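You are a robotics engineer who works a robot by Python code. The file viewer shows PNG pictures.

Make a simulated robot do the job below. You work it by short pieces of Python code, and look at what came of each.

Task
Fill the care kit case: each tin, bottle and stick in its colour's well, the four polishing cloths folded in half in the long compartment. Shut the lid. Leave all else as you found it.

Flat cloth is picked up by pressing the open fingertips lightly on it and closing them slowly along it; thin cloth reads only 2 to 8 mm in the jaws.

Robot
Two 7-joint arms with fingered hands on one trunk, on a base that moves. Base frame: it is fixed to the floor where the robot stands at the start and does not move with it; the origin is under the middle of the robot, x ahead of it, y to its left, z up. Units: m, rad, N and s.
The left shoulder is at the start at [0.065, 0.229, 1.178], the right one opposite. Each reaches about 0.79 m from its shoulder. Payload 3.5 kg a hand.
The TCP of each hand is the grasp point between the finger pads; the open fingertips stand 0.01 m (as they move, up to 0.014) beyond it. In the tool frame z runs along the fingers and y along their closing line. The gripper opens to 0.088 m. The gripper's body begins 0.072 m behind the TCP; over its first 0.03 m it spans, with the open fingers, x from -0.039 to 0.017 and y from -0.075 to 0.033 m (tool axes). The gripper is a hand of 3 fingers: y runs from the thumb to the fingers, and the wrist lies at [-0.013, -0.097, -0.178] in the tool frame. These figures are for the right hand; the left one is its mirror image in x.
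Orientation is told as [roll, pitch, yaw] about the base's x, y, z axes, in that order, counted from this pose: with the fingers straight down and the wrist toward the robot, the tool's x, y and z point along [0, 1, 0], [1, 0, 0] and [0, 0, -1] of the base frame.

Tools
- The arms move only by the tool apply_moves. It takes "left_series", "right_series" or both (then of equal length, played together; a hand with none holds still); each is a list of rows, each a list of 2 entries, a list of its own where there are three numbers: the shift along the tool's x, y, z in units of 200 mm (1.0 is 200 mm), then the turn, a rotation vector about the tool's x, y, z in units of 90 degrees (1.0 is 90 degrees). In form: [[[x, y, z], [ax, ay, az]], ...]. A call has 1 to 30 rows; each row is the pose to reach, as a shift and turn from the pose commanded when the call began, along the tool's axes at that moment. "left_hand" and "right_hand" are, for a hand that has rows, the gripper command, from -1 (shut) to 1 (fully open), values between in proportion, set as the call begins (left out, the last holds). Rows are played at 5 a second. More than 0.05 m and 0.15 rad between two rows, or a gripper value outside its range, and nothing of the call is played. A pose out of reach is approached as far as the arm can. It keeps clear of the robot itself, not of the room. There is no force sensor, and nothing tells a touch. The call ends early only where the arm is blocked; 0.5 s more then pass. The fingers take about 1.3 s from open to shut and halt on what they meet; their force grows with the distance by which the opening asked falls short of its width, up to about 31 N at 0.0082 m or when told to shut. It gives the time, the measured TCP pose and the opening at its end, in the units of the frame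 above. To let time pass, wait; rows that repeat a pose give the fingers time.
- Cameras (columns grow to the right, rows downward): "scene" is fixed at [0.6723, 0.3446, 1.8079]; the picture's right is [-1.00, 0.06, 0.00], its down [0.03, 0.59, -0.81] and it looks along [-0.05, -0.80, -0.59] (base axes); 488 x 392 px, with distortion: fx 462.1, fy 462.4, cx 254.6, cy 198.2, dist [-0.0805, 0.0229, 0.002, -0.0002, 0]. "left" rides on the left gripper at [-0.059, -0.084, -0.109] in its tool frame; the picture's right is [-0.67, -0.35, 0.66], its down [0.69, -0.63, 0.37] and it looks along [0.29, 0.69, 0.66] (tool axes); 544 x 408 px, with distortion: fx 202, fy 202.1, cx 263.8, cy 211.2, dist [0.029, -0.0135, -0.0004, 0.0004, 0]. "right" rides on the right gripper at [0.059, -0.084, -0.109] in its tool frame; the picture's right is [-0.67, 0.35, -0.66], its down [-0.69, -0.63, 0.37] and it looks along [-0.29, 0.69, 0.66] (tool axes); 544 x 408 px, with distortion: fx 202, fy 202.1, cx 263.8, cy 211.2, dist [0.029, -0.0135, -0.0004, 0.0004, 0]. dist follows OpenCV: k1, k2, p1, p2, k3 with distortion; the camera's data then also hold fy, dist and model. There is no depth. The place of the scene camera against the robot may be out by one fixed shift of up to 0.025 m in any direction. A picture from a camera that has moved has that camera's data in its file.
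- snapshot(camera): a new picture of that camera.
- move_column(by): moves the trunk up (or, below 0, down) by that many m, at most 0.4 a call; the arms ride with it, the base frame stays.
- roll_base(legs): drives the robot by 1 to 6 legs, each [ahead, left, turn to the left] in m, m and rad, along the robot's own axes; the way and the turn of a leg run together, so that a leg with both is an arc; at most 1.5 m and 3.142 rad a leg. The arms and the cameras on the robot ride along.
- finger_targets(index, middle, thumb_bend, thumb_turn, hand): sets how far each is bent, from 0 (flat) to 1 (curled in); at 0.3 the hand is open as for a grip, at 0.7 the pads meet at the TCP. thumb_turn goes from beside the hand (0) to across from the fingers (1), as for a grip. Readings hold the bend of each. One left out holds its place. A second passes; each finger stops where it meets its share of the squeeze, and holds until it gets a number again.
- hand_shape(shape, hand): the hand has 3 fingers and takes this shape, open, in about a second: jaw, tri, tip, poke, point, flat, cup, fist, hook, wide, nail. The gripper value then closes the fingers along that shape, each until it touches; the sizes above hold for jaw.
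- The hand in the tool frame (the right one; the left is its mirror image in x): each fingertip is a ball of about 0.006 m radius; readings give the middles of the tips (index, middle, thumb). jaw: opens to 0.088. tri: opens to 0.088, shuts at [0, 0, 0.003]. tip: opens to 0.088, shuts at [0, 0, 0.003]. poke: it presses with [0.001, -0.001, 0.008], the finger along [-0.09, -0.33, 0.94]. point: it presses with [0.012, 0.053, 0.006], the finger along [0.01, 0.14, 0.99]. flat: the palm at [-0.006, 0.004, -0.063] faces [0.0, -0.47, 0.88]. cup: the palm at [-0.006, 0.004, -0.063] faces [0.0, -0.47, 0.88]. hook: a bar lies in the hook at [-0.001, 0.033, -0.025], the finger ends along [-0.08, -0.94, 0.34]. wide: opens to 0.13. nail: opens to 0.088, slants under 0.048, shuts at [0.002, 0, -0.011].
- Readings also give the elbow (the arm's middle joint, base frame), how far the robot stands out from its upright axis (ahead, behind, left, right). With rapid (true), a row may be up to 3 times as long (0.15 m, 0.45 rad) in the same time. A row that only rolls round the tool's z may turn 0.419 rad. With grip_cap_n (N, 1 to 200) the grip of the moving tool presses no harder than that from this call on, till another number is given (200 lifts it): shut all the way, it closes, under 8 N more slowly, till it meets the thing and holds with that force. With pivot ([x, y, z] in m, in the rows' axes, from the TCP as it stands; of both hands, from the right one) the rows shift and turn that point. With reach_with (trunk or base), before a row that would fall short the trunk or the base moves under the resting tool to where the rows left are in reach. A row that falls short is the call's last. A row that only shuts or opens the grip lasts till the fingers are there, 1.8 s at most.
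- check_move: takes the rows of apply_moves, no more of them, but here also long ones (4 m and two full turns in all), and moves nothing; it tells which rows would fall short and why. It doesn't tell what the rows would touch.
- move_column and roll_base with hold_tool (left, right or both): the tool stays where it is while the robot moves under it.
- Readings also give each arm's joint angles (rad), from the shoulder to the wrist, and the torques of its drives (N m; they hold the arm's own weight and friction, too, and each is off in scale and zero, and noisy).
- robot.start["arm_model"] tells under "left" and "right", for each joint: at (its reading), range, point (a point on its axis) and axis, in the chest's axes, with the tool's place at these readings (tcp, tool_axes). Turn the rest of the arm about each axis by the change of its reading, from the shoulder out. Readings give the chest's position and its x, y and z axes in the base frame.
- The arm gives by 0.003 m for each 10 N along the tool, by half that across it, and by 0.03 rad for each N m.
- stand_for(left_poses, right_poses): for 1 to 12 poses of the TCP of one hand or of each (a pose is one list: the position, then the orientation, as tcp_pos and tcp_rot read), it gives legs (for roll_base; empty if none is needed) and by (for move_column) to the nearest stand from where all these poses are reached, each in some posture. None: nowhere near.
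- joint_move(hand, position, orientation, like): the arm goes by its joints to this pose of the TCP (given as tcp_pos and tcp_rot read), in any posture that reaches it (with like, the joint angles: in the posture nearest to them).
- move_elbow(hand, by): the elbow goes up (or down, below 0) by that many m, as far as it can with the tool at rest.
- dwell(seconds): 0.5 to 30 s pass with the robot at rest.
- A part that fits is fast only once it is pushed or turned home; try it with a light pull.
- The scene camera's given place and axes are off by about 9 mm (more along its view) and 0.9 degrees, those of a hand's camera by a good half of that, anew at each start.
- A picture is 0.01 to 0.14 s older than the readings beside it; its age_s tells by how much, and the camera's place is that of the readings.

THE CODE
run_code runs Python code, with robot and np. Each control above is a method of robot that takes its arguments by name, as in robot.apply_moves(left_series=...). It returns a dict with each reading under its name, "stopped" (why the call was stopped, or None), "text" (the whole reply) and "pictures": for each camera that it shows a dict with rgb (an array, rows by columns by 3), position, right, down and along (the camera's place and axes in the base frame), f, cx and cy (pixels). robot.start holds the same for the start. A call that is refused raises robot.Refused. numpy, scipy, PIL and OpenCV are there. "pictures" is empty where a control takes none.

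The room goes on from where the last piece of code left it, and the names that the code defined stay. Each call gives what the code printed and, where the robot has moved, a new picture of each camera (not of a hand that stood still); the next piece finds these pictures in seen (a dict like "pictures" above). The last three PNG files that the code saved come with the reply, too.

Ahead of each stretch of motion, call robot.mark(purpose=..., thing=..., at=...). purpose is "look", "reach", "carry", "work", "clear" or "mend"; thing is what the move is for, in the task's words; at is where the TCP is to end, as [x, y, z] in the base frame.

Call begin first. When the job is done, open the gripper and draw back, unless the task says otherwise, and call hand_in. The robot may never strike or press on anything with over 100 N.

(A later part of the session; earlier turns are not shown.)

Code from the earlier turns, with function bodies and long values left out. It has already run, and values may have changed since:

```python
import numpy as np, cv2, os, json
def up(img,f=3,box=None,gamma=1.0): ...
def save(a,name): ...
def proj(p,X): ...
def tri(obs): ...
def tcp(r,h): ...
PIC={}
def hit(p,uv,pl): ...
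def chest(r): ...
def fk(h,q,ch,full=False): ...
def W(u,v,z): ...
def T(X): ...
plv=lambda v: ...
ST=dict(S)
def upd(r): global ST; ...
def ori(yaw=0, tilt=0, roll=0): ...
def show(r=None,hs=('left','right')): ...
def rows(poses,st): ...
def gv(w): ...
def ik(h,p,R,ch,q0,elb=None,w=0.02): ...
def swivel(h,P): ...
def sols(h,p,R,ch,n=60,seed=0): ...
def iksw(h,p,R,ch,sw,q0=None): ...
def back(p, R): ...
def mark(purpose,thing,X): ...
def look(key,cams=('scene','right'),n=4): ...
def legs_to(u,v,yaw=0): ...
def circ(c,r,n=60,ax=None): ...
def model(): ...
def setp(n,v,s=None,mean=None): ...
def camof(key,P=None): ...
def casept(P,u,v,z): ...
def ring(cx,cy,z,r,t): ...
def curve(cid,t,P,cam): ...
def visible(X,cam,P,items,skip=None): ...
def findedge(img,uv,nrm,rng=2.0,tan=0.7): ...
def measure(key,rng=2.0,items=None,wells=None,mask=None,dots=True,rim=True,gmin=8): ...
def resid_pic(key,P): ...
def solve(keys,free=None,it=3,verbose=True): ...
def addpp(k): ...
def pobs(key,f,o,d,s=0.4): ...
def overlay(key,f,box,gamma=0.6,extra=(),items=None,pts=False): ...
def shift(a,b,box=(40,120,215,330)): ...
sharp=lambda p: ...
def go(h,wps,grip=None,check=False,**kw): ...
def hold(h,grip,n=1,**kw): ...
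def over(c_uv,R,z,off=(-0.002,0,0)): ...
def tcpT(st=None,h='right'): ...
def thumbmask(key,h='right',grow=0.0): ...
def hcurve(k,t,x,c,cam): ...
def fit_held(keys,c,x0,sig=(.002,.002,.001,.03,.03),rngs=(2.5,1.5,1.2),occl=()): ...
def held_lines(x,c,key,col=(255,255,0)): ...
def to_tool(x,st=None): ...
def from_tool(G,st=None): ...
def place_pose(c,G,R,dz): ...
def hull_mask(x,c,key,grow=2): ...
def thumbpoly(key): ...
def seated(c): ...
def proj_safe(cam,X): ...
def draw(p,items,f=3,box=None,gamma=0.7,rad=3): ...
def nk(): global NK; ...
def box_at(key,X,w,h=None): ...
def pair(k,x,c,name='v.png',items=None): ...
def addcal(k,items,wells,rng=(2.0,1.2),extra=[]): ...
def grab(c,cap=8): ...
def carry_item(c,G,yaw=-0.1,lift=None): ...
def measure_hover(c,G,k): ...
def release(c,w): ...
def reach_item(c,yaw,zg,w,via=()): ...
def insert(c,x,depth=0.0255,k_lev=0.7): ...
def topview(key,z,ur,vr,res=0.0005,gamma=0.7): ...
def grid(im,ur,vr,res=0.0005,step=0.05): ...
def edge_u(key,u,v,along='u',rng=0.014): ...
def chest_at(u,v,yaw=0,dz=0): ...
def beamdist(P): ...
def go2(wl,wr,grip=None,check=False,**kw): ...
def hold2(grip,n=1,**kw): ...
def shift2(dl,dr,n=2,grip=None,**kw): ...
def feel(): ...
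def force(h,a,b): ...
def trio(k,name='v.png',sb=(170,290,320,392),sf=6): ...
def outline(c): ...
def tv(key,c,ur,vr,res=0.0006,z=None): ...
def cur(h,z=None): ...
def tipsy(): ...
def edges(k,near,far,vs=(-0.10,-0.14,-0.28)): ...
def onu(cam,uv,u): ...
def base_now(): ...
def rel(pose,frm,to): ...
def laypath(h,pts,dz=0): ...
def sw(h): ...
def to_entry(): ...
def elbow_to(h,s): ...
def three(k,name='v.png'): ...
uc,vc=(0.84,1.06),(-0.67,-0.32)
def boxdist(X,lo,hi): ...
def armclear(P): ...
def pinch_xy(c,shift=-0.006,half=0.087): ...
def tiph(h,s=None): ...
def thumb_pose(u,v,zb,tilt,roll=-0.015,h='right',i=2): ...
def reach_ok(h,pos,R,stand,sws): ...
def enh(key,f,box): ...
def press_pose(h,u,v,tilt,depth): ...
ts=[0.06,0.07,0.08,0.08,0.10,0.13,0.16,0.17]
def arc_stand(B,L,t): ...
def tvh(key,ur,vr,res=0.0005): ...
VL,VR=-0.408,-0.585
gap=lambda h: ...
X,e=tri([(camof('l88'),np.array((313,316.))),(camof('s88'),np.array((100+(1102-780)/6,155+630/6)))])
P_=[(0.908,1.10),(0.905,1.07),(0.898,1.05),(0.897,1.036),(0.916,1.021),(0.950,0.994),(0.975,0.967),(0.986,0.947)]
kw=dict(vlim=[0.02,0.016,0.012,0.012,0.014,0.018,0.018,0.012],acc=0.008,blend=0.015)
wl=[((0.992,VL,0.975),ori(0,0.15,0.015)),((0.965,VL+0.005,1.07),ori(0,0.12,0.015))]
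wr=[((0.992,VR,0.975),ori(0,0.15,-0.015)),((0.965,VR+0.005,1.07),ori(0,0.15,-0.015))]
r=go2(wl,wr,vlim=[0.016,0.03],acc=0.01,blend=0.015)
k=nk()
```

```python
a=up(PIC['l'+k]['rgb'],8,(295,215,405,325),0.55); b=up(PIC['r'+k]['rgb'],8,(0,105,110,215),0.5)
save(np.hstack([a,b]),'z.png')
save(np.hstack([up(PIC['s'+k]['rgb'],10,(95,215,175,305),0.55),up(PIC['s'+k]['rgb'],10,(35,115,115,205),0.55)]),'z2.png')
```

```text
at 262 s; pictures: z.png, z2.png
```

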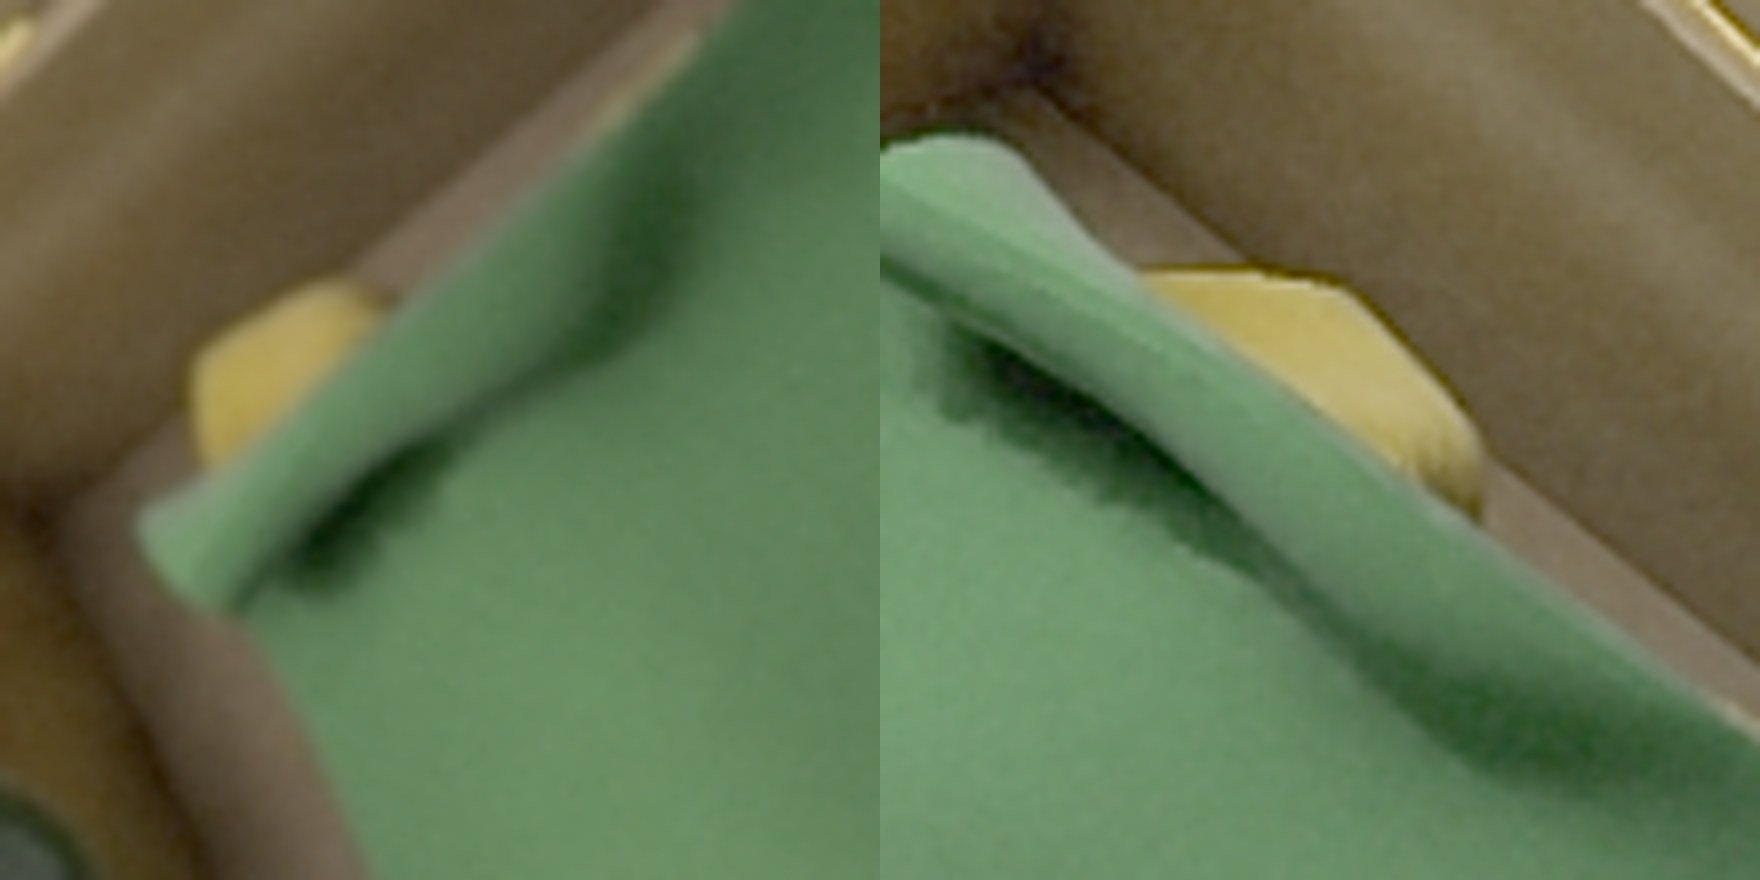

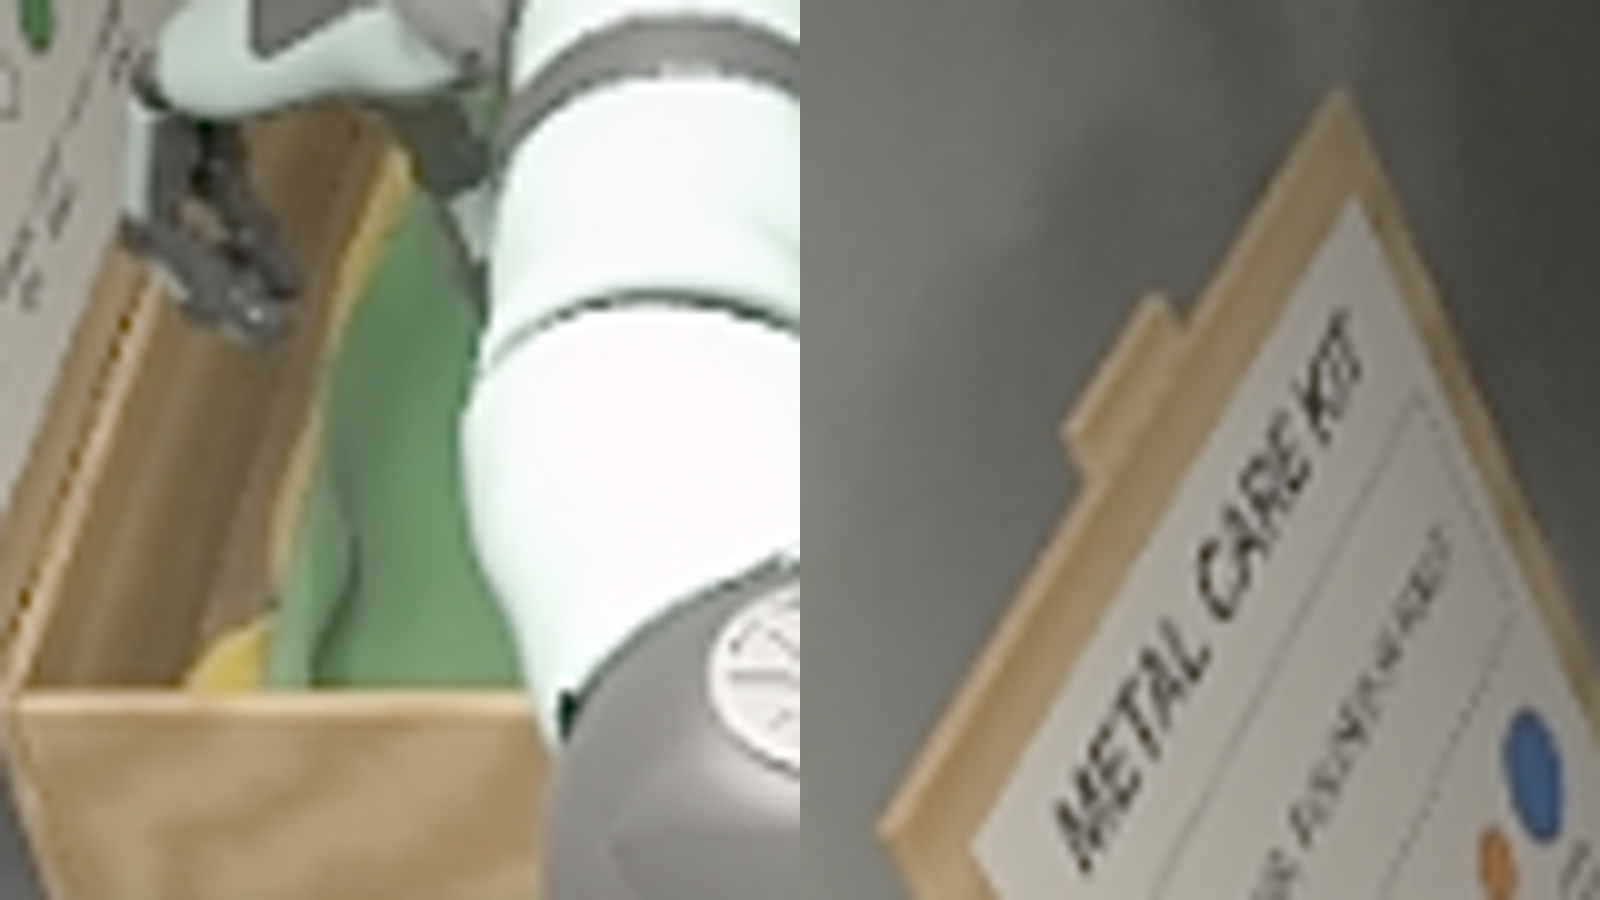

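```python
def zg(key,box,f=10,g=0.55):
    im=up(PIC[key]['rgb'],f,box,g).copy()
    for x in range((box[0]+9)//10*10,box[2],10):
        X=int((x-box[0]+0.5)*f); cv2.line(im,(X,0),(X,12),(0,255,255),1); cv2.putText(im,str(x),(X+2,24),0,0.4,(0,255,255),1)
    for y in range((box[1]+9)//10*10,box[3],10):
        Y=int((y-box[1]+0.5)*f); cv2.line(im,(0,Y),(12,Y),(0,255,255),1); cv2.putText(im,str(y),(14,Y+4),0,0.4,(0,255,255),1)
    return im
save(np.vstack([np.hstack([zg('l88',(135,5,195,55)),zg('l88',(95,125,155,175)),zg('r88',(320,0,380,50))]),np.hstack([zg('r88',(365,120,425,170)),zg('s90',(45,125,105,175)),zg('s90',(25,170,85,220))])]),'z.png')
```

```text
at 262 s; pictures: z.png
```

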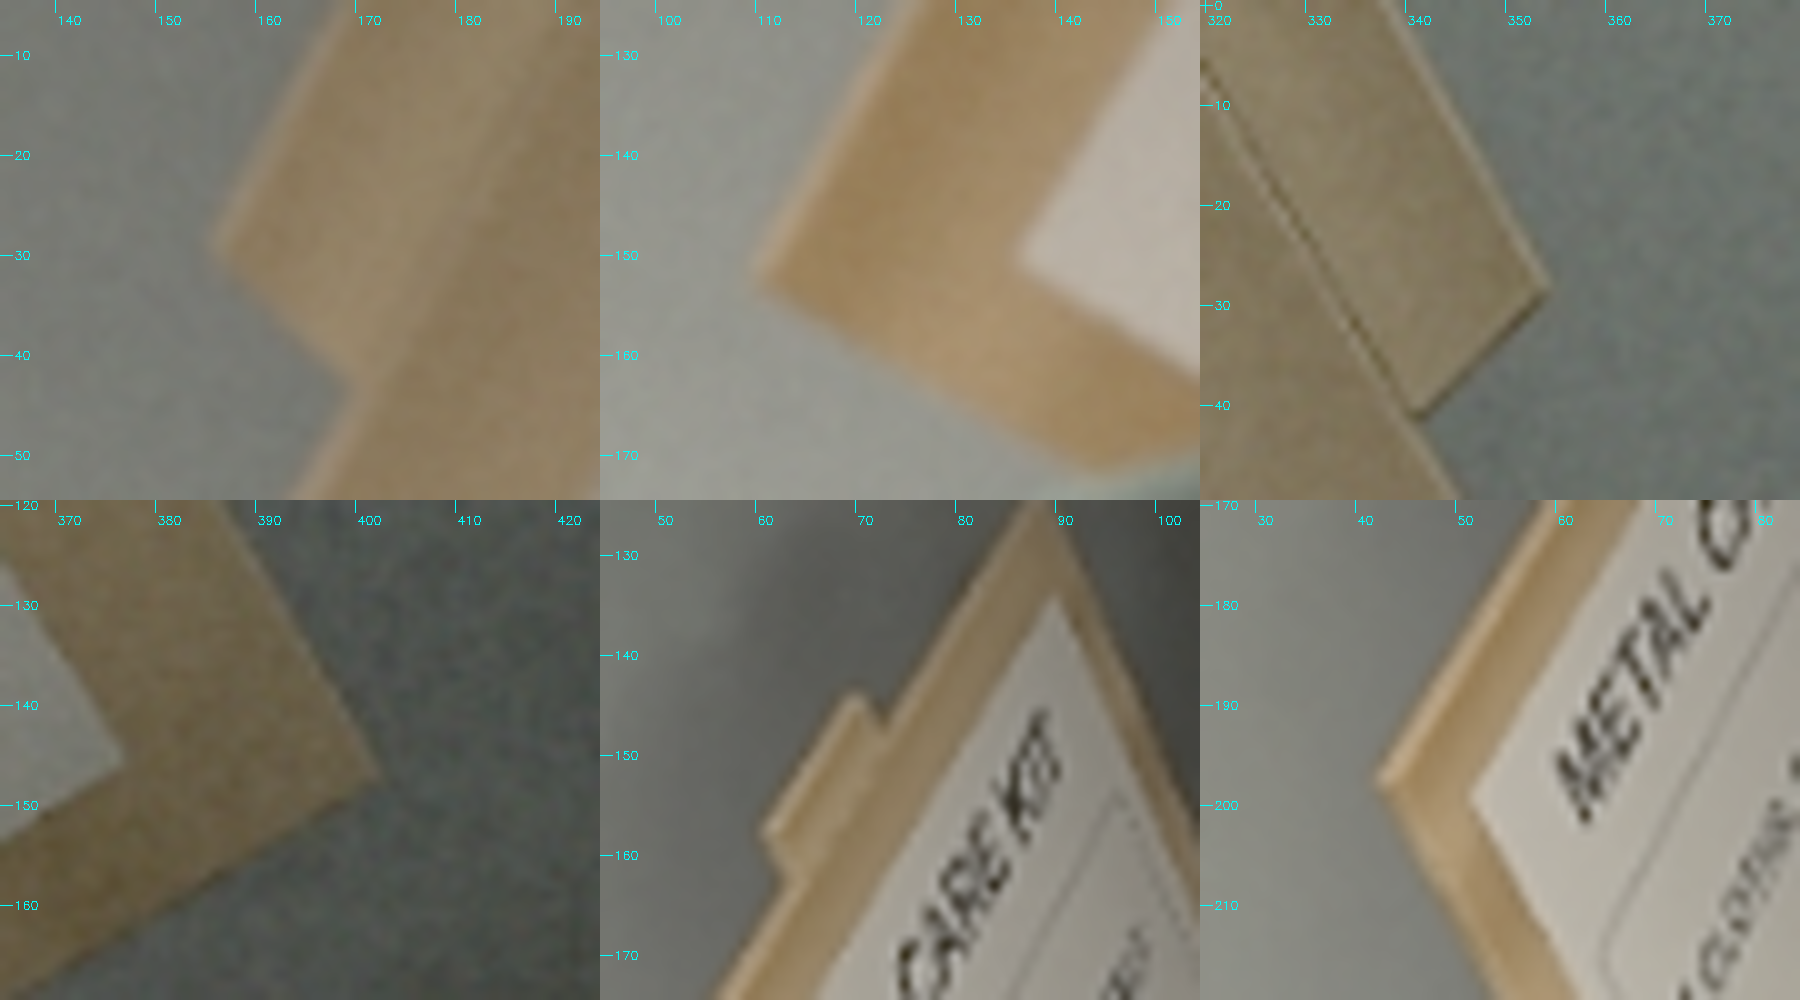

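```python
t2=lambda *o:tri([(camof(k_),np.array(p_,float)) for k_,p_ in o])
for n,o in (('lid TL',(('l88',(110,153)),('s90',(44,198.3)))),('lid TR',(('r88',(402.3,147)),('s90',(89.5,124)))),
            ('tab L',(('l88',(156,29.5)),('s90',(62,158)))),('tab R',(('r88',(354.3,28.3)),('s90',(70.8,144)))),
            ('label TL',(('l88',(136,150)),('s90',(51.5,199.3)))),('label TR',(('r88',(377,146)),('s90',(90,133.8))))):
    print(n,t2(*o))
look('91',('scene',),n=6)
save(np.hstack([tv(c,None,(0.75,1.07),(-0.68,-0.31),0.0004,0.9995) for c in ('s86','r88')]),'v1.png')
```

```text
lid TL (array([ 1.0831, -0.3308,  1.2559]), [array([1.2, 1.6]), array([-0.3, -0.9])])
lid TR (array([ 1.0868, -0.649 ,  1.2548]), [array([-0.6,  0. ]), array([ 0. , -0.2])])
tab L (array([ 1.0885, -0.4618,  1.2696]), [array([1.1, 2.4]), array([ 0. , -0.7])])
tab R (array([ 1.0885, -0.5203,  1.2694]), [array([ 0.3, -0.1]), array([0. , 0.1])])
label TL (array([ 1.0798, -0.3509,  1.2377]), [array([0.7, 1.1]), array([-0.2, -0.6])])
label TR (array([ 1.0843, -0.6316,  1.2354]), [array([-0.2,  0. ]), array([ 0. , -0.1])])
at 262 s; pictures: v1.png
```

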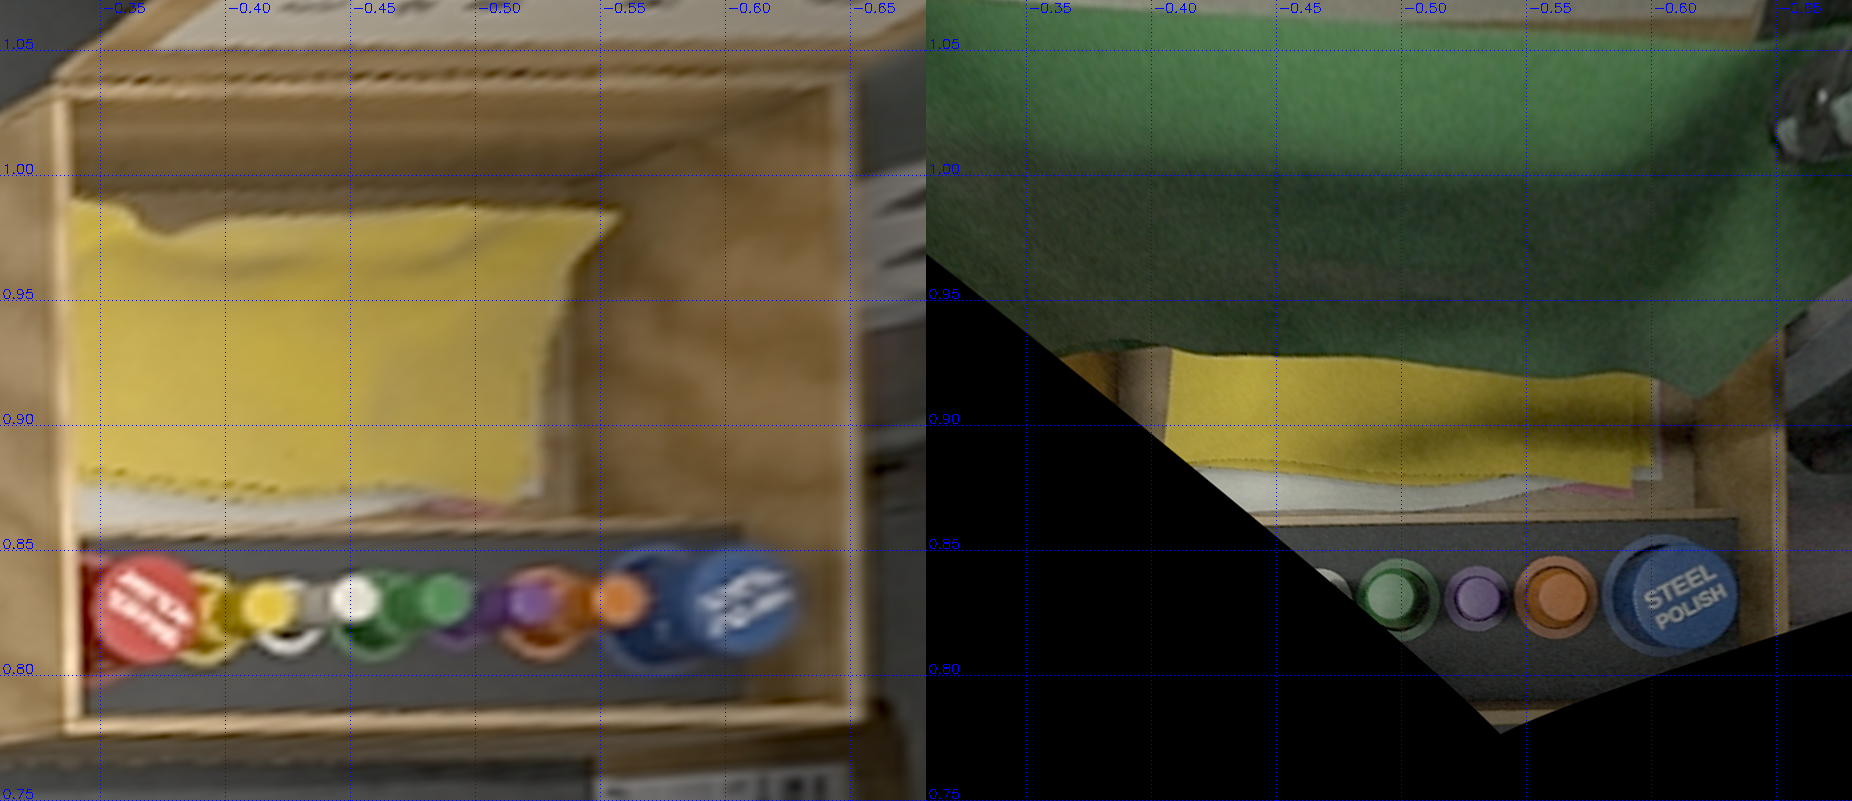

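```python
HU,HZ,VT=1.039,1.0,-0.489
def lidpt(th,r,n): 
    th=np.radians(th); return np.array([HU-r*np.cos(th)+n*np.sin(th),HZ+r*np.sin(th)+n*np.cos(th)])
def cage(th,D=0.046,t=0.72,rout=0.262,n_th=None,n_f=None):
    """TCP pose: outermost tip at radius rout; thumb centre at normal n_th or finger centre at n_f"""
    a=t-np.radians(90-th); rt=rout-max(0,D*np.sin(a)); nt=n_th if n_th is not None else n_f-D*np.cos(a)
    y=np.array([np.cos(t),np.sin(t)]); z=np.array([np.sin(t),-np.cos(t)]); c=lidpt(th,rt,nt)+y*D/2-z*0.003
    return (c[0],VT,c[1]),ori(0,t,0)
pre=((1.035,VT,1.285),ori(0,0.72,0)); over=cage(100.3,rout=0.289,n_f=0.019); hook=cage(100.3,rout=0.261,n_f=0.019)
path=[pre,over,hook]+[cage(th,n_th=-0.008) for th in(90,75,60,45,30)]+[cage(15,rout=0.266,n_th=-0.006),cage(5,rout=0.27,n_th=-0.006),cage(0,rout=0.27,n_th=-0.006),cage(0,rout=0.27,n_th=-0.018)]
for s_ in(10,25,45):
    q=np.array(ST['right_joint angles']); print('swivel',s_)
    for p,R in path:
        q,e1,e2,P=iksw('right',W(*p),R,chest(ST),s_,q); print(np.round(p,3),round(e1,4),np.round(q,2),'elb',np.round(T(P[3]),2),'beam',round(beamdist(P),3),armclear(P))
r=go('right',path,check=True,vmax=0.05,acc=0.03)
```

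```text
swivel 10
[ 1.035 -0.489  1.285] 0.0 [ 1.57  0.2   0.12  1.17  0.62 -1.39  0.43] elb [ 0.66 -0.5   1.13] beam 0.206 [0.177 0.233]
[ 1.09  -0.489  1.268] 0.0 [ 1.7   0.2   0.13  0.77  0.52 -1.07  0.27] elb [ 0.66 -0.49  1.17] beam 0.228 [0.204 0.267]
[ 1.085 -0.489  1.24 ] 0.0 [ 1.6   0.18  0.11  0.9   0.52 -1.1   0.3 ] elb [ 0.66 -0.5   1.14] beam 0.216 [0.175 0.24 ]
[ 1.046 -0.489  1.249] 0.0 [ 1.5   0.18  0.11  1.18  0.58 -1.31  0.4 ] elb [ 0.66 -0.5   1.11] beam 0.204 [0.158 0.21 ]
[ 0.984 -0.489  1.249] 0.0 [ 1.37  0.19  0.1   1.53  0.69 -1.6   0.55] elb [ 0.65 -0.52  1.07] beam 0.193 [0.144 0.171]
[ 0.921 -0.489  1.233] 0.0 [ 1.24  0.2   0.1   1.84  0.82 -1.84  0.68] elb [ 0.63 -0.53  1.03] beam 0.183 [0.142 0.133]
[ 0.863 -0.489  1.197] 0.0 [ 1.07  0.2   0.09  2.12  0.91 -1.99  0.79] elb [ 0.6  -0.53  0.99] beam 0.18 [0.151 0.089]
[ 0.823 -0.489  1.141] 0.0 [ 0.85  0.19  0.06  2.32  0.9  -1.96  0.78] elb [ 0.56 -0.53  0.94] beam 0.186 [0.176 0.035]
[ 0.796 -0.489  1.08 ] 0.0 [ 0.6   0.17  0.01  2.43  0.79 -1.78  0.66] elb [ 0.49 -0.53  0.89] beam 0.196 [0.207 0.023]
[ 0.785 -0.489  1.035] 0.0 [ 0.42  0.16 -0.03  2.45  0.69 -1.56  0.54] elb [ 0.44 -0.52  0.86] beam 0.202 [0.209 0.038]
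[ 0.784 -0.489  1.011] 0.0 [ 0.34  0.16 -0.06  2.43  0.63 -1.44  0.47] elb [ 0.42 -0.51  0.85] beam 0.205 [0.199 0.044]
[ 0.784 -0.489  0.999] 0.0 [ 0.3   0.16 -0.07  2.42  0.61 -1.38  0.44] elb [ 0.41 -0.51  0.85] beam 0.206 [0.195 0.046]
swivel 25
[ 1.035 -0.489  1.285] 0.0 [ 1.57  0.34 -0.1   1.17  0.76 -1.34  0.57] elb [ 0.65 -0.54  1.14] beam 0.175 [0.189 0.243]
[ 1.09  -0.489  1.268] 0.0 [ 1.7   0.29 -0.12  0.77  0.68 -1.03  0.38] elb [ 0.66 -0.51  1.18] beam 0.211 [0.211 0.27 ]
[ 1.085 -0.489  1.24 ] 0.0 [ 1.6   0.29 -0.12  0.9   0.66 -1.05  0.42] elb [ 0.66 -0.52  1.15] beam 0.193 [0.183 0.247]
[ 1.046 -0.489  1.249] 0.0 [ 1.5   0.32 -0.11  1.18  0.71 -1.26  0.55] elb [ 0.65 -0.54  1.12] beam 0.171 [0.17 0.22]
[ 0.984 -0.489  1.249] 0.0 [ 1.37  0.37 -0.09  1.53  0.81 -1.53  0.7 ] elb [ 0.64 -0.56  1.09] beam 0.148 [0.159 0.184]
[ 0.921 -0.489  1.233] 0.0 [ 1.23  0.4  -0.07  1.84  0.91 -1.75  0.85] elb [ 0.62 -0.58  1.05] beam 0.131 [0.159 0.149]
[ 0.863 -0.489  1.197] 0.0 [ 1.07  0.42 -0.05  2.12  0.99 -1.89  0.96] elb [ 0.59 -0.59  1.01] beam 0.122 [0.168 0.107]
[ 0.823 -0.489  1.141] 0.0 [ 0.85  0.42 -0.06  2.32  0.94 -1.86  0.96] elb [ 0.54 -0.59  0.96] beam 0.136 [0.19  0.054]
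[ 0.796 -0.489  1.08 ] 0.0 [ 0.61  0.41 -0.09  2.43  0.8  -1.69  0.86] elb [ 0.48 -0.59  0.91] beam 0.157 [0.214 0.045]
[ 0.785 -0.489  1.035] 0.0 [ 0.44  0.4  -0.13  2.45  0.66 -1.49  0.76] elb [ 0.43 -0.58  0.88] beam 0.173 [0.209 0.055]
[ 0.784 -0.489  1.011] 0.0 [ 0.36  0.4  -0.16  2.43  0.59 -1.38  0.71] elb [ 0.41 -0.58  0.87] beam 0.18 [0.199 0.056]
[ 0.784 -0.489  0.999] 0.0 [ 0.33  0.4  -0.17  2.42  0.55 -1.32  0.69] elb [ 0.4  -0.57  0.87] beam 0.184 [0.195 0.058]
swivel 45
[ 1.035 -0.489  1.285] 0.0 [ 1.61  0.53 -0.4   1.17  0.92 -1.23  0.73] elb [ 0.64 -0.58  1.17] beam 0.148 [0.217 0.264]
[ 1.09  -0.489  1.268] 0.0 [ 1.73  0.42 -0.44  0.77  0.87 -0.95  0.51] elb [ 0.65 -0.54  1.2 ] beam 0.196 [0.228 0.278]
[ 1.085 -0.489  1.24 ] 0.0 [ 1.64  0.43 -0.44  0.9   0.83 -0.97  0.58] elb [ 0.65 -0.55  1.17] beam 0.172 [0.203 0.263]
[ 1.046 -0.489  1.249] 0.0 [ 1.55  0.51 -0.41  1.18  0.85 -1.16  0.72] elb [ 0.64 -0.58  1.15] beam 0.139 [0.196 0.246]
[ 0.984 -0.489  1.249] 0.0 [ 1.42  0.6  -0.36  1.53  0.92 -1.39  0.89] elb [ 0.62 -0.61  1.12] beam 0.1 [0.193 0.218]
[ 0.921 -0.489  1.233] 0.0 [ 1.28  0.67 -0.3   1.84  1.   -1.58  1.04] elb [ 0.59 -0.64  1.09] beam 0.072 [0.197 0.189]
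[ 0.863 -0.489  1.197] 0.0 [ 1.11  0.71 -0.24  2.12  1.04 -1.7   1.15] elb [ 0.56 -0.66  1.05] beam 0.052 [0.203 0.152]
[ 0.823 -0.489  1.141] 0.0 [ 0.9   0.73 -0.22  2.32  0.96 -1.69  1.18] elb [ 0.52 -0.66  1.01] beam 0.056 [0.216 0.106]
[ 0.796 -0.489  1.08 ] 0.0 [ 0.66  0.73 -0.25  2.44  0.78 -1.56  1.13] elb [ 0.46 -0.66  0.96] beam 0.086 [0.223 0.09 ]
[ 0.785 -0.489  1.035] 0.0 [ 0.5   0.72 -0.29  2.46  0.61 -1.4   1.08] elb [ 0.42 -0.66  0.93] beam 0.109 [0.209 0.089]
[ 0.784 -0.489  1.011] 0.0 [ 0.44  0.71 -0.32  2.44  0.51 -1.3   1.05] elb [ 0.41 -0.65  0.93] beam 0.12 [0.199 0.083]
[ 0.784 -0.489  0.999] 0.0 [ 0.41  0.71 -0.34  2.42  0.46 -1.26  1.04] elb [ 0.4  -0.65  0.92] beam 0.124 [0.195 0.081]
17 rows; right hand would fall short: row 9, 10, 11, 12, 13, 14, 15, 16, 17 (row 9: the arm would meet the other arm; short by 0.042 m and 0.0 rad; another posture of the arm reaches the last pose; with reach_with the robot looks for a place from which the rows are in reach)
right fingertips at the last pose, as now bent (base frame): [[0.75, -0.547, 1.001], [0.748, -0.562, 1.001], [0.706, -0.553, 0.965]]
at 262 s; pictures: scene
```

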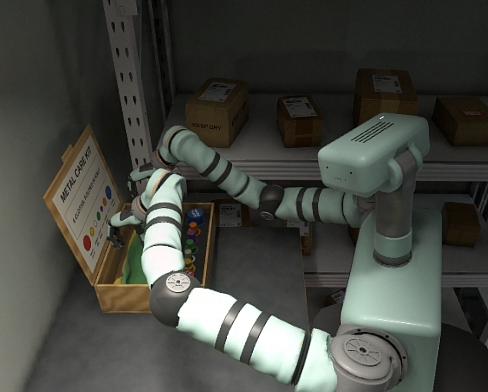

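```python
B=base_now(); c0=chest(ST)
for dz in(0.13,0.19):
  ch=(c0[0]+[0,0,dz],c0[1])
  for s_ in(0,25,45):
    q=np.array(ST['right_joint angles']); out=[]
    for p,R in path:
        q,e1,e2,P=iksw('right',W(*p),R,ch,s_,q); out.append((e1,q[3],beamdist(P),*armclear(P),q[1]))
    o=np.array(out); print(dz,s_,'err',o[:,0].max().round(4),'q4',o[:,1].min().round(2),o[:,1].max().round(2),'q2min',o[:,5].min().round(2),'beam',o[:,2].round(2),'table',o[:,4].min(),'case',o[:,3].min())
```

```text
0.13 0 err 0.0 q4 1.01 2.3 q2min -0.0 beam [0.24 0.25 0.24 0.23 0.23 0.22 0.22 0.22 0.21 0.21 0.21 0.21] table 0.117 case 0.185
0.13 25 err 0.0 q4 1.01 2.31 q2min 0.25 beam [0.18 0.21 0.2  0.17 0.15 0.13 0.13 0.14 0.15 0.16 0.17 0.17] table 0.132 case 0.195
0.13 45 err 0.0 q4 1.02 2.31 q2min 0.41 beam [0.15 0.2  0.18 0.15 0.11 0.08 0.06 0.06 0.07 0.08 0.08 0.09] table 0.146 case 0.195
0.19 0 err 0.0 q4 1.03 2.21 q2min -0.01 beam [0.24 0.26 0.25 0.24 0.23 0.23 0.23 0.23 0.21 0.21 0.21 0.21] table 0.149 case 0.195
0.19 25 err 0.0 q4 1.03 2.21 q2min 0.22 beam [0.19 0.22 0.21 0.19 0.16 0.14 0.14 0.14 0.16 0.16 0.17 0.17] table 0.154 case 0.195
0.19 45 err 0.0 q4 1.03 2.22 q2min 0.39 beam [0.17 0.21 0.2  0.17 0.13 0.09 0.07 0.07 0.08 0.09 0.09 0.1 ] table 0.164 case 0.195
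at 262 s; pictures: none, as the robot has not moved
```

```python
mark('reach','lid',W(*over[0]))
r=upd(robot.move_column(by=0.17)); print(r['stopped']); show(); print(sw('left'),sw('right'))
park=((0.80,-0.08,1.22),ori(-0.3,0.3,0))
lm=lambda f:(tuple(tcpT(h='left')[0]*(1-f)+np.array(park[0])*f),ori(-0.3*f,0.12+0.18*f,0))
ov=cage(100.3,rout=0.291,n_f=0.012)
wl=[lm(0.8),park]; wr=[((1.03,VT,1.283),ori(0,0.70,0)),ov]
kw=dict(vmax=0.04,acc=0.012,blend=0.03,vlim=[0.04,0.02])
r=go2(wl,wr,check=True,**kw); print(ov[0],gv(0.034))
r=go2(wl+[park]*(len(path)-2),wr+path[2:],check=True,vmax=0.05,acc=0.03)
```

```text
None
left uvz [ 0.966  -0.4026  1.2385] rpy [ 0.014  -0.126  -0.0005] w 0.0426 elbow [ 0.726 -0.137  1.336] q [1.573, 0.162, -0.852, 0.855, 1.126, -1.887, 1.731]
right uvz [ 0.9657 -0.5803  1.2388] rpy [-0.017  -0.152  -0.0035] w 0.0423 elbow [ 0.587 -0.565  1.266] q [1.227, 0.389, -0.117, 1.002, 1.023, -1.621, 0.454]
t 264.3 base [ 0.3628 -0.2028] -0.2995 chest [ 0.3403 -0.1949  1.3199] [0.9274, -0.3738, -0.0149] [0.73, 0.25, 0.31, 0.35]
67 25
14 rows; left hand would fall short: row 12, 13, 14 (row 12: joint 4 at its end (1 is at the shoulder); short by 0.008 m and 0.0 rad; another posture of the arm reaches the last pose; with reach_with the robot looks for a place from which the rows are in reach)
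left fingertips at the last pose, as now bent (base frame): [[0.795, -0.152, 1.22], [0.801, -0.138, 1.219], [0.747, -0.122, 1.205]]
right fingertips at the last pose, as now bent (base frame): [[1.047, -0.57, 1.274], [1.046, -0.585, 1.274], [1.003, -0.576, 1.239]]
(np.float64(1.083568379267905), -0.489, np.float64(1.2712544891893431)) -0.22727272727272718
19 rows; left hand would fall short: row 8, 9, 10, 11, 12, 13, 14, 15, 16, 17, 18, 19 (row 8: joint 4 at its end (1 is at the shoulder); short by 0.011 m and 0.017 rad; another posture of the arm reaches the last pose; with reach_with the robot looks for a place from which the rows are in reach)
left fingertips at the last pose, as now bent (base frame): [[0.795, -0.152, 1.22], [0.801, -0.138, 1.219], [0.747, -0.122, 1.205]]
right fingertips at the last pose, as now bent (base frame): [[0.748, -0.546, 1.003], [0.747, -0.561, 1.003], [0.704, -0.551, 0.968]]
at 264 s; pictures: scene, right, left
```

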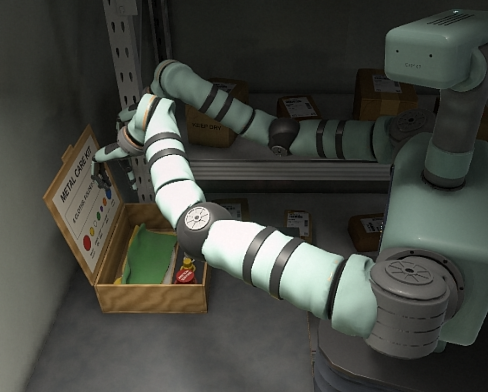

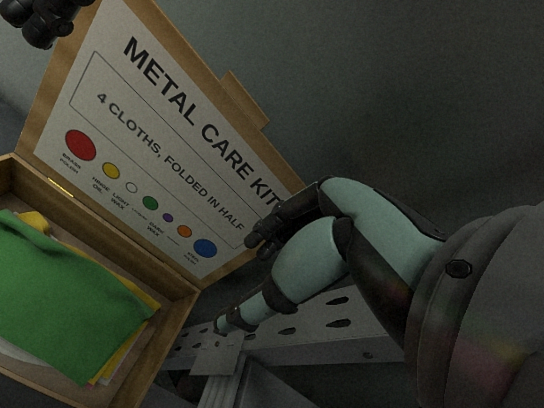

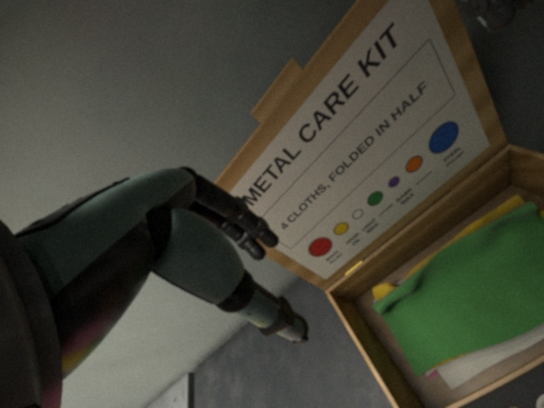

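```python
park=((0.87,-0.10,1.15),ori(-0.2,0.12,0))
lm=lambda f:(tuple(tcpT(h='left')[0]*(1-f)+np.array(park[0])*f),ori(-0.2*f,0.12,0))
wl=[lm(0.8),park]
r=go2(wl+[park]*(len(path)-2),wr+path[2:],check=True,vmax=0.05,acc=0.03); ok1='every row' in r['text']
q=np.array(ST['right_joint angles']); out=[]
for p,R in path:
    q,e1,e2,P=iksw('right',W(*p),R,chest(ST),25,q); out.append((e1,q[3],beamdist(P),*armclear(P)))
print(np.round(out,3))
assert ok1
r=go2(wl,wr,grip={'left':1,'right':gv(0.034)},**kw); show(); print(tipsy(),sw('left'),sw('right'))
k=nk(); k=nk() if k=='91' else k; look(k,('scene','right','left'),n=3); print(k)
save(np.hstack([up(PIC['s'+k]['rgb'],7,(30,90,150,210),0.55),up(PIC['r'+k]['rgb'],4,(160,140,370,350),0.55)]),'z.png')
```

```text
18 rows; every row is in reach
[[0.    1.131 0.218 0.268 0.322]
 [0.    0.578 0.282 0.292 0.385]
 [0.    0.645 0.264 0.27  0.36 ]
 [0.    1.044 0.218 0.25  0.314]
 [0.    1.448 0.177 0.242 0.265]
 [0.    1.76  0.153 0.248 0.225]
 [0.    1.987 0.147 0.261 0.2  ]
 [0.    2.08  0.152 0.254 0.196]
 [0.    2.069 0.162 0.227 0.185]
 [0.    1.997 0.17  0.209 0.171]
 [0.    1.935 0.174 0.199 0.158]
 [0.    1.9   0.176 0.195 0.151]]
left uvz [ 0.8685 -0.0993  1.1508] rpy [-0.003  -0.117  -0.1975] w 0.0824 elbow [0.681 0.202 1.233] q [0.688, 1.086, -0.527, 2.244, 1.311, -1.902, 1.71]
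right uvz [ 1.0833 -0.4881  1.2722] rpy [-0.005  -0.717   0.0045] w 0.0331 elbow [ 0.611 -0.506  1.276] q [1.319, 0.213, -0.26, 0.703, 0.581, -0.627, 0.288]
t 268.1 base [ 0.3628 -0.2028] -0.2995 chest [ 0.3397 -0.1925  1.3197] [0.9274, -0.3738, -0.0139] [0.81, 0.25, 0.55, 0.3]
l [ 46.5  49.9 -50.5] z[2.6 3.1 1.1] tcp[0.8685 1.1508] | r [ 23.4  22.3 -24. ] z[4.4 2.2 3.3] tcp[1.0833 1.2722] 69 30
92
at 268 s; pictures: scene, right, left, z.png
```

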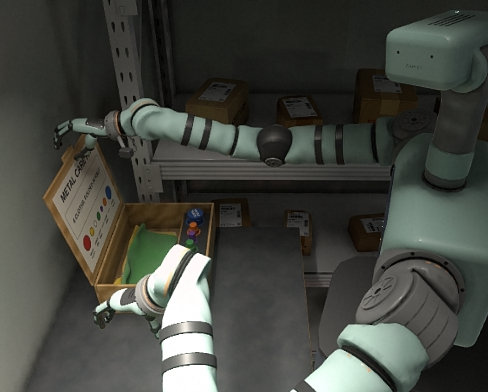

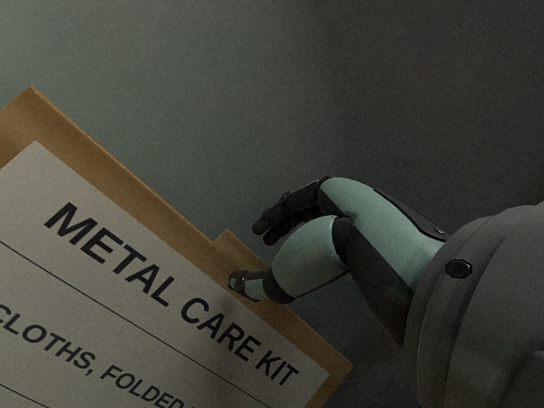

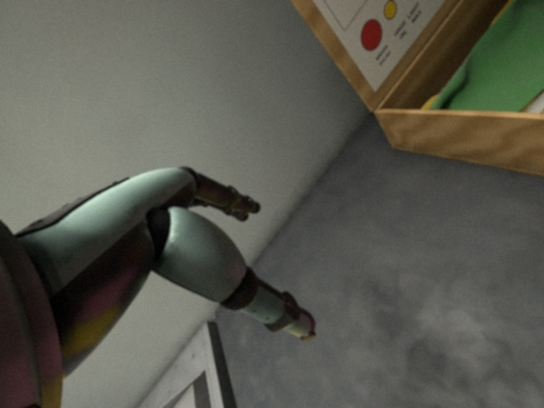

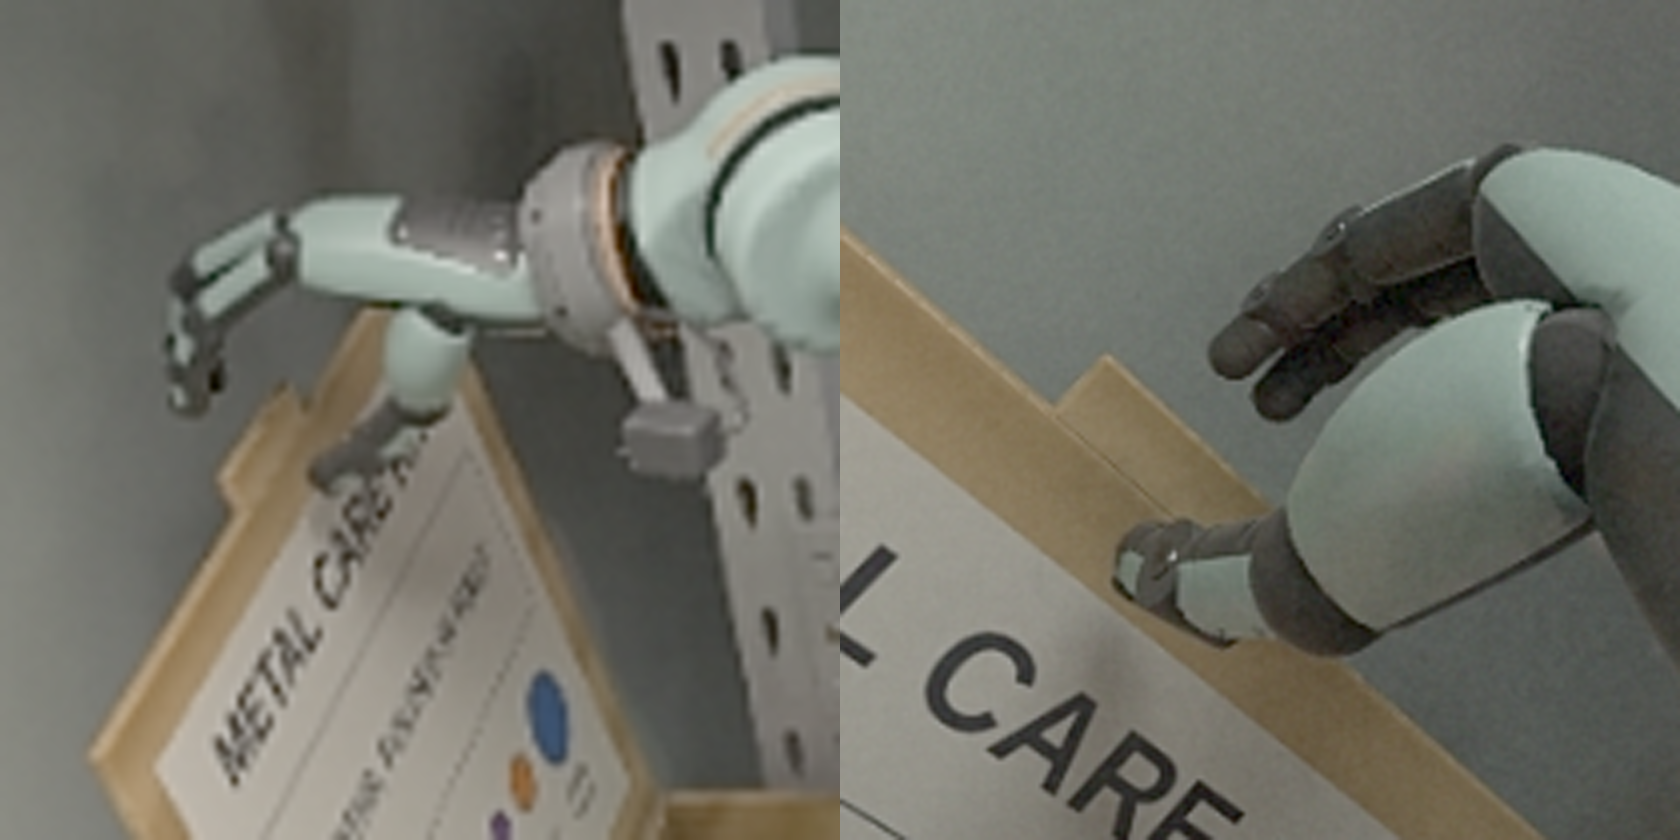

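```python
print('tab L',t2(('r'+k,(226.3,228.0)),('s90',(62,158))))
print('lid TL',t2(('r'+k,(31,87)),('s90',(44,198.3))),'TR',t2(('r'+k,(353.5,365)),('s90',(89.5,124))))
p,R=tcp(ST,'right'); tips=T(p+np.array(ST['right_fingertips'])@R.T); print(np.round(tips,4))
def rn(X,th):
    th=np.radians(th); d=np.array([X[0]-HU,X[2]-HZ]); return np.round([d@[-np.cos(th),np.sin(th)],d@[np.sin(th),np.cos(th)]],4)
print([rn(x,100.3) for x in tips]); print((proj(camof('s'+k),tips)-[30,90]+0.5)*7)
```

```text
tab L (array([ 1.0882, -0.4603,  1.2693]), [array([-0.7,  0.2]), array([-0. , -0.2])])
lid TL (array([ 1.0838, -0.3314,  1.2542]), [array([-2.1,  0.3]), array([-0.3, -0.4])]) TR (array([ 1.0842, -0.6424,  1.2577]), [array([-0.2, -0.1]), array([ 0., -0.])])
[[ 1.1039 -0.4834  1.2842]
 [ 1.1016 -0.497   1.2852]
 [ 1.0674 -0.488   1.2539]]
[array([0.2913, 0.013 ]), array([0.2918, 0.0106]), array([ 0.2549, -0.0175])]
[[193.5105 400.1666]
 [214.5043 376.136 ]
 [329.8823 472.8864]]
at 268 s; pictures: none, as the robot has not moved
```

```python
mark('work','lid',W(*cage(55,n_th=-0.008)[0]))
seg=[cage(100.3,rout=0.283,n_f=0.017),cage(100.3,rout=0.260,n_f=0.017)]+[cage(th,rout=0.261,n_th=-0.010) for th in(93,85,75,65,55)]
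print(np.round([s[0] for s in seg],3))
r=go('right',seg,vlim=[0.01,0.01,0.012,0.016,0.02,0.02,0.02],acc=0.008,blend=[0.004,0.003,0.015,0.02,0.02,0.02,0])
show(hs=('right',)); print(tipsy(),sw('right'),beamdist(fk('right',ST['right_joint angles'],chest(ST),True)[2]))
k=nk(); look(k,('scene','right','left'),n=2); print(k)
save(np.hstack([up(PIC['s'+k]['rgb'],4,(70,110,280,320),0.55),up(PIC['r'+k]['rgb'],4,(160,140,370,350),0.55)]),'z.png')
```

```text
[[ 1.087 -0.489  1.262]
 [ 1.083 -0.489  1.24 ]
 [ 1.056 -0.489  1.247]
 [ 1.024 -0.489  1.249]
 [ 0.982 -0.489  1.247]
 [ 0.94  -0.489  1.238]
 [ 0.899 -0.489  1.221]]
right uvz [ 0.898  -0.4884  1.2212] rpy [ 0.004  -0.716  -0.0005] w 0.0331 elbow [ 0.492 -0.549  1.107] q [0.654, 0.279, -0.176, 1.859, 0.567, -1.215, 0.572]
t 272.0 base [ 0.3628 -0.2028] -0.2995 chest [ 0.3386 -0.1925  1.3197] [0.9274, -0.3739, -0.013] [0.63, 0.25, 0.55, 0.36]
l [ 46.5  49.9 -50.5] z[2.6 3.1 1.1] tcp[0.8682 1.1509] | r [ 23.4  22.3 -24. ] z[4.4 2.2 3.3] tcp[0.898  1.2212] 22 0.1607162935710634
93
at 272 s; pictures: scene, right, z.png
```

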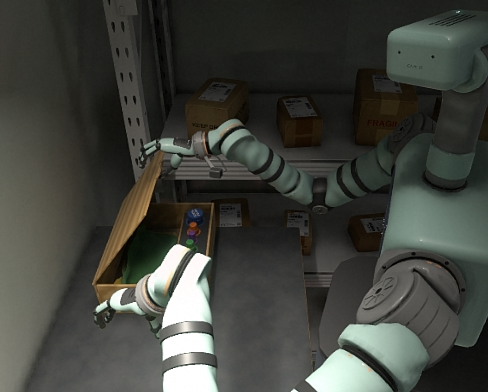

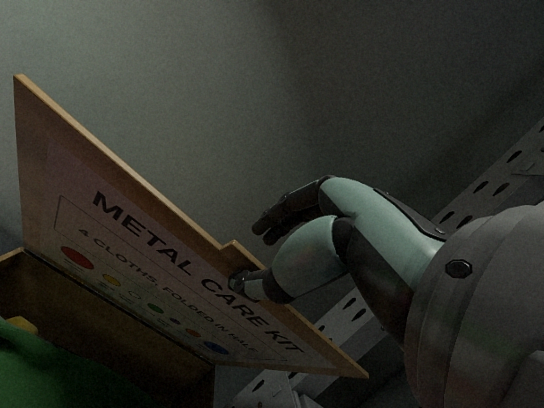

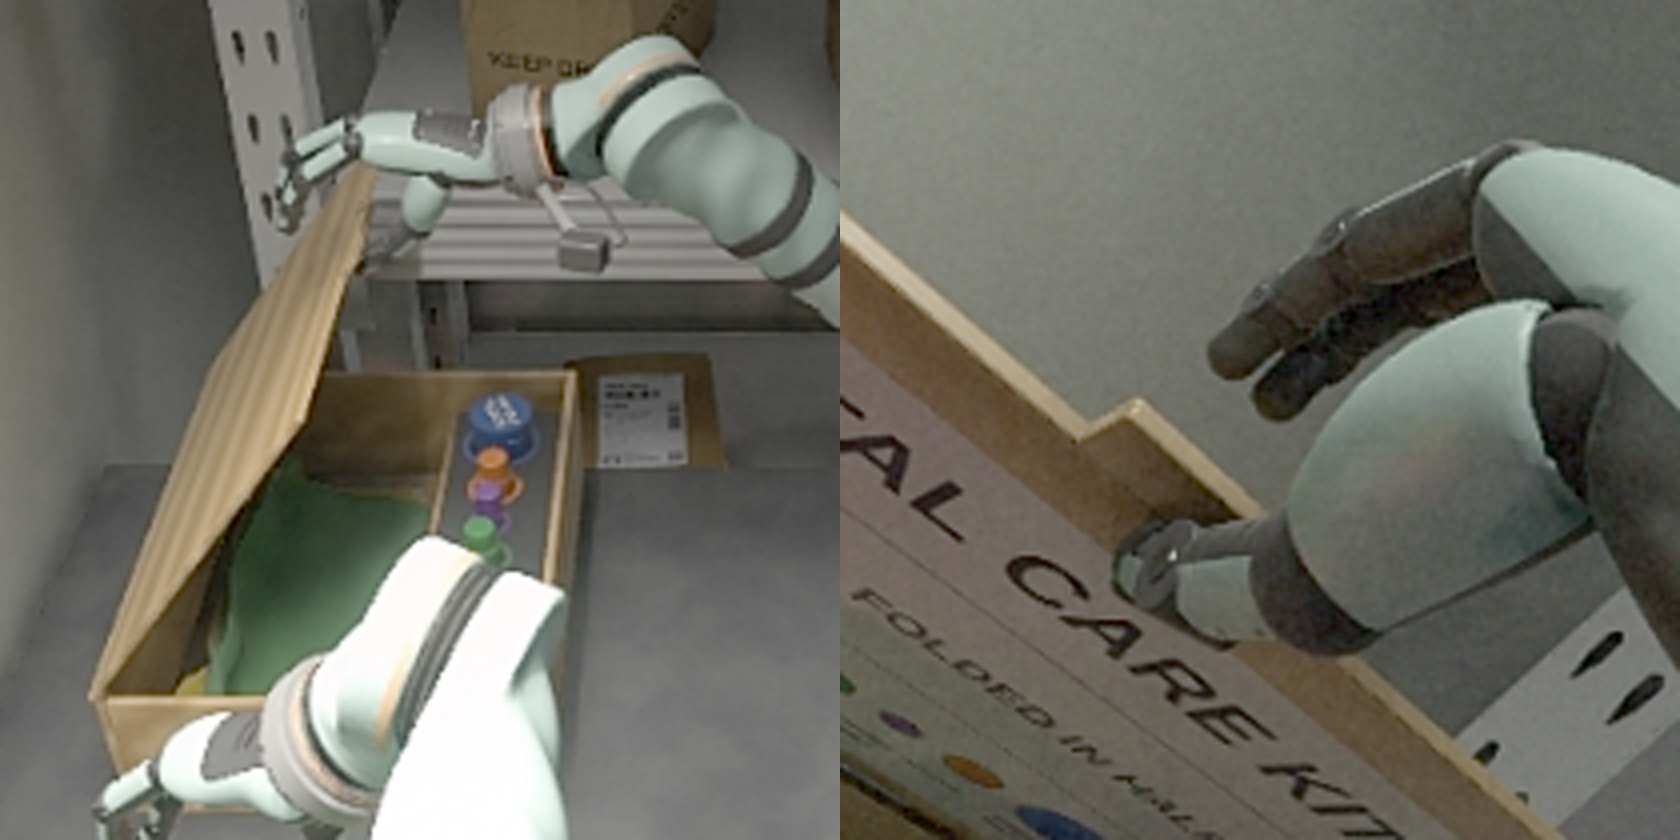

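```python
seg=[cage(45,rout=0.261,n_th=-0.006),cage(35,rout=0.262,n_th=-0.006),cage(25,rout=0.263,n_th=-0.006),cage(15,rout=0.265,n_th=-0.006),cage(6,rout=0.268,n_th=-0.006),cage(0,rout=0.2695,n_th=-0.006),cage(0,rout=0.2695,n_th=-0.012)]
mark('work','lid',W(*seg[-1][0])); print(np.round([s[0] for s in seg],3))
r=go('right',seg,vlim=[0.022,0.022,0.022,0.02,0.016,0.009,0.006],acc=0.008,blend=[0.02,0.02,0.02,0.02,0.012,0.003,0])
show(hs=('right',)); print(tipsy(),sw('right'),beamdist(fk('right',ST['right_joint angles'],chest(ST),True)[2]))
k=nk(); look(k,('scene','right','left'),n=3); print(k)
save(np.hstack([up(PIC['s'+k]['rgb'],5,(85,160,253,328),0.55),up(PIC['r'+k]['rgb'],4,(160,140,370,350),0.55)]),'z.png')
```

```text
[[ 0.866 -0.489  1.198]
 [ 0.836 -0.489  1.163]
 [ 0.813 -0.489  1.123]
 [ 0.797 -0.489  1.08 ]
 [ 0.787 -0.489  1.039]
 [ 0.785 -0.489  1.011]
 [ 0.785 -0.489  1.005]]
right uvz [ 0.7865 -0.4885  1.0054] rpy [ 0.004  -0.724  -0.0005] w 0.0316 elbow [ 0.311 -0.521  1.031] q [0.031, 0.304, -0.307, 1.909, 0.216, -0.536, 0.361]
t 275.9 base [ 0.3628 -0.2028] -0.2995 chest [ 0.3378 -0.1922  1.3197] [0.9274, -0.3739, -0.0124] [0.53, 0.25, 0.55, 0.39]
l [ 46.5  49.9 -50.5] z[2.6 3.1 1.1] tcp[0.8682 1.1509] | r [ 23.4  22.3 -22.9] z[4.4 2.2 2.9] tcp[0.7865 1.0054] 22 0.18794143741289646
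94
at 276 s; pictures: scene, right, z.png
```

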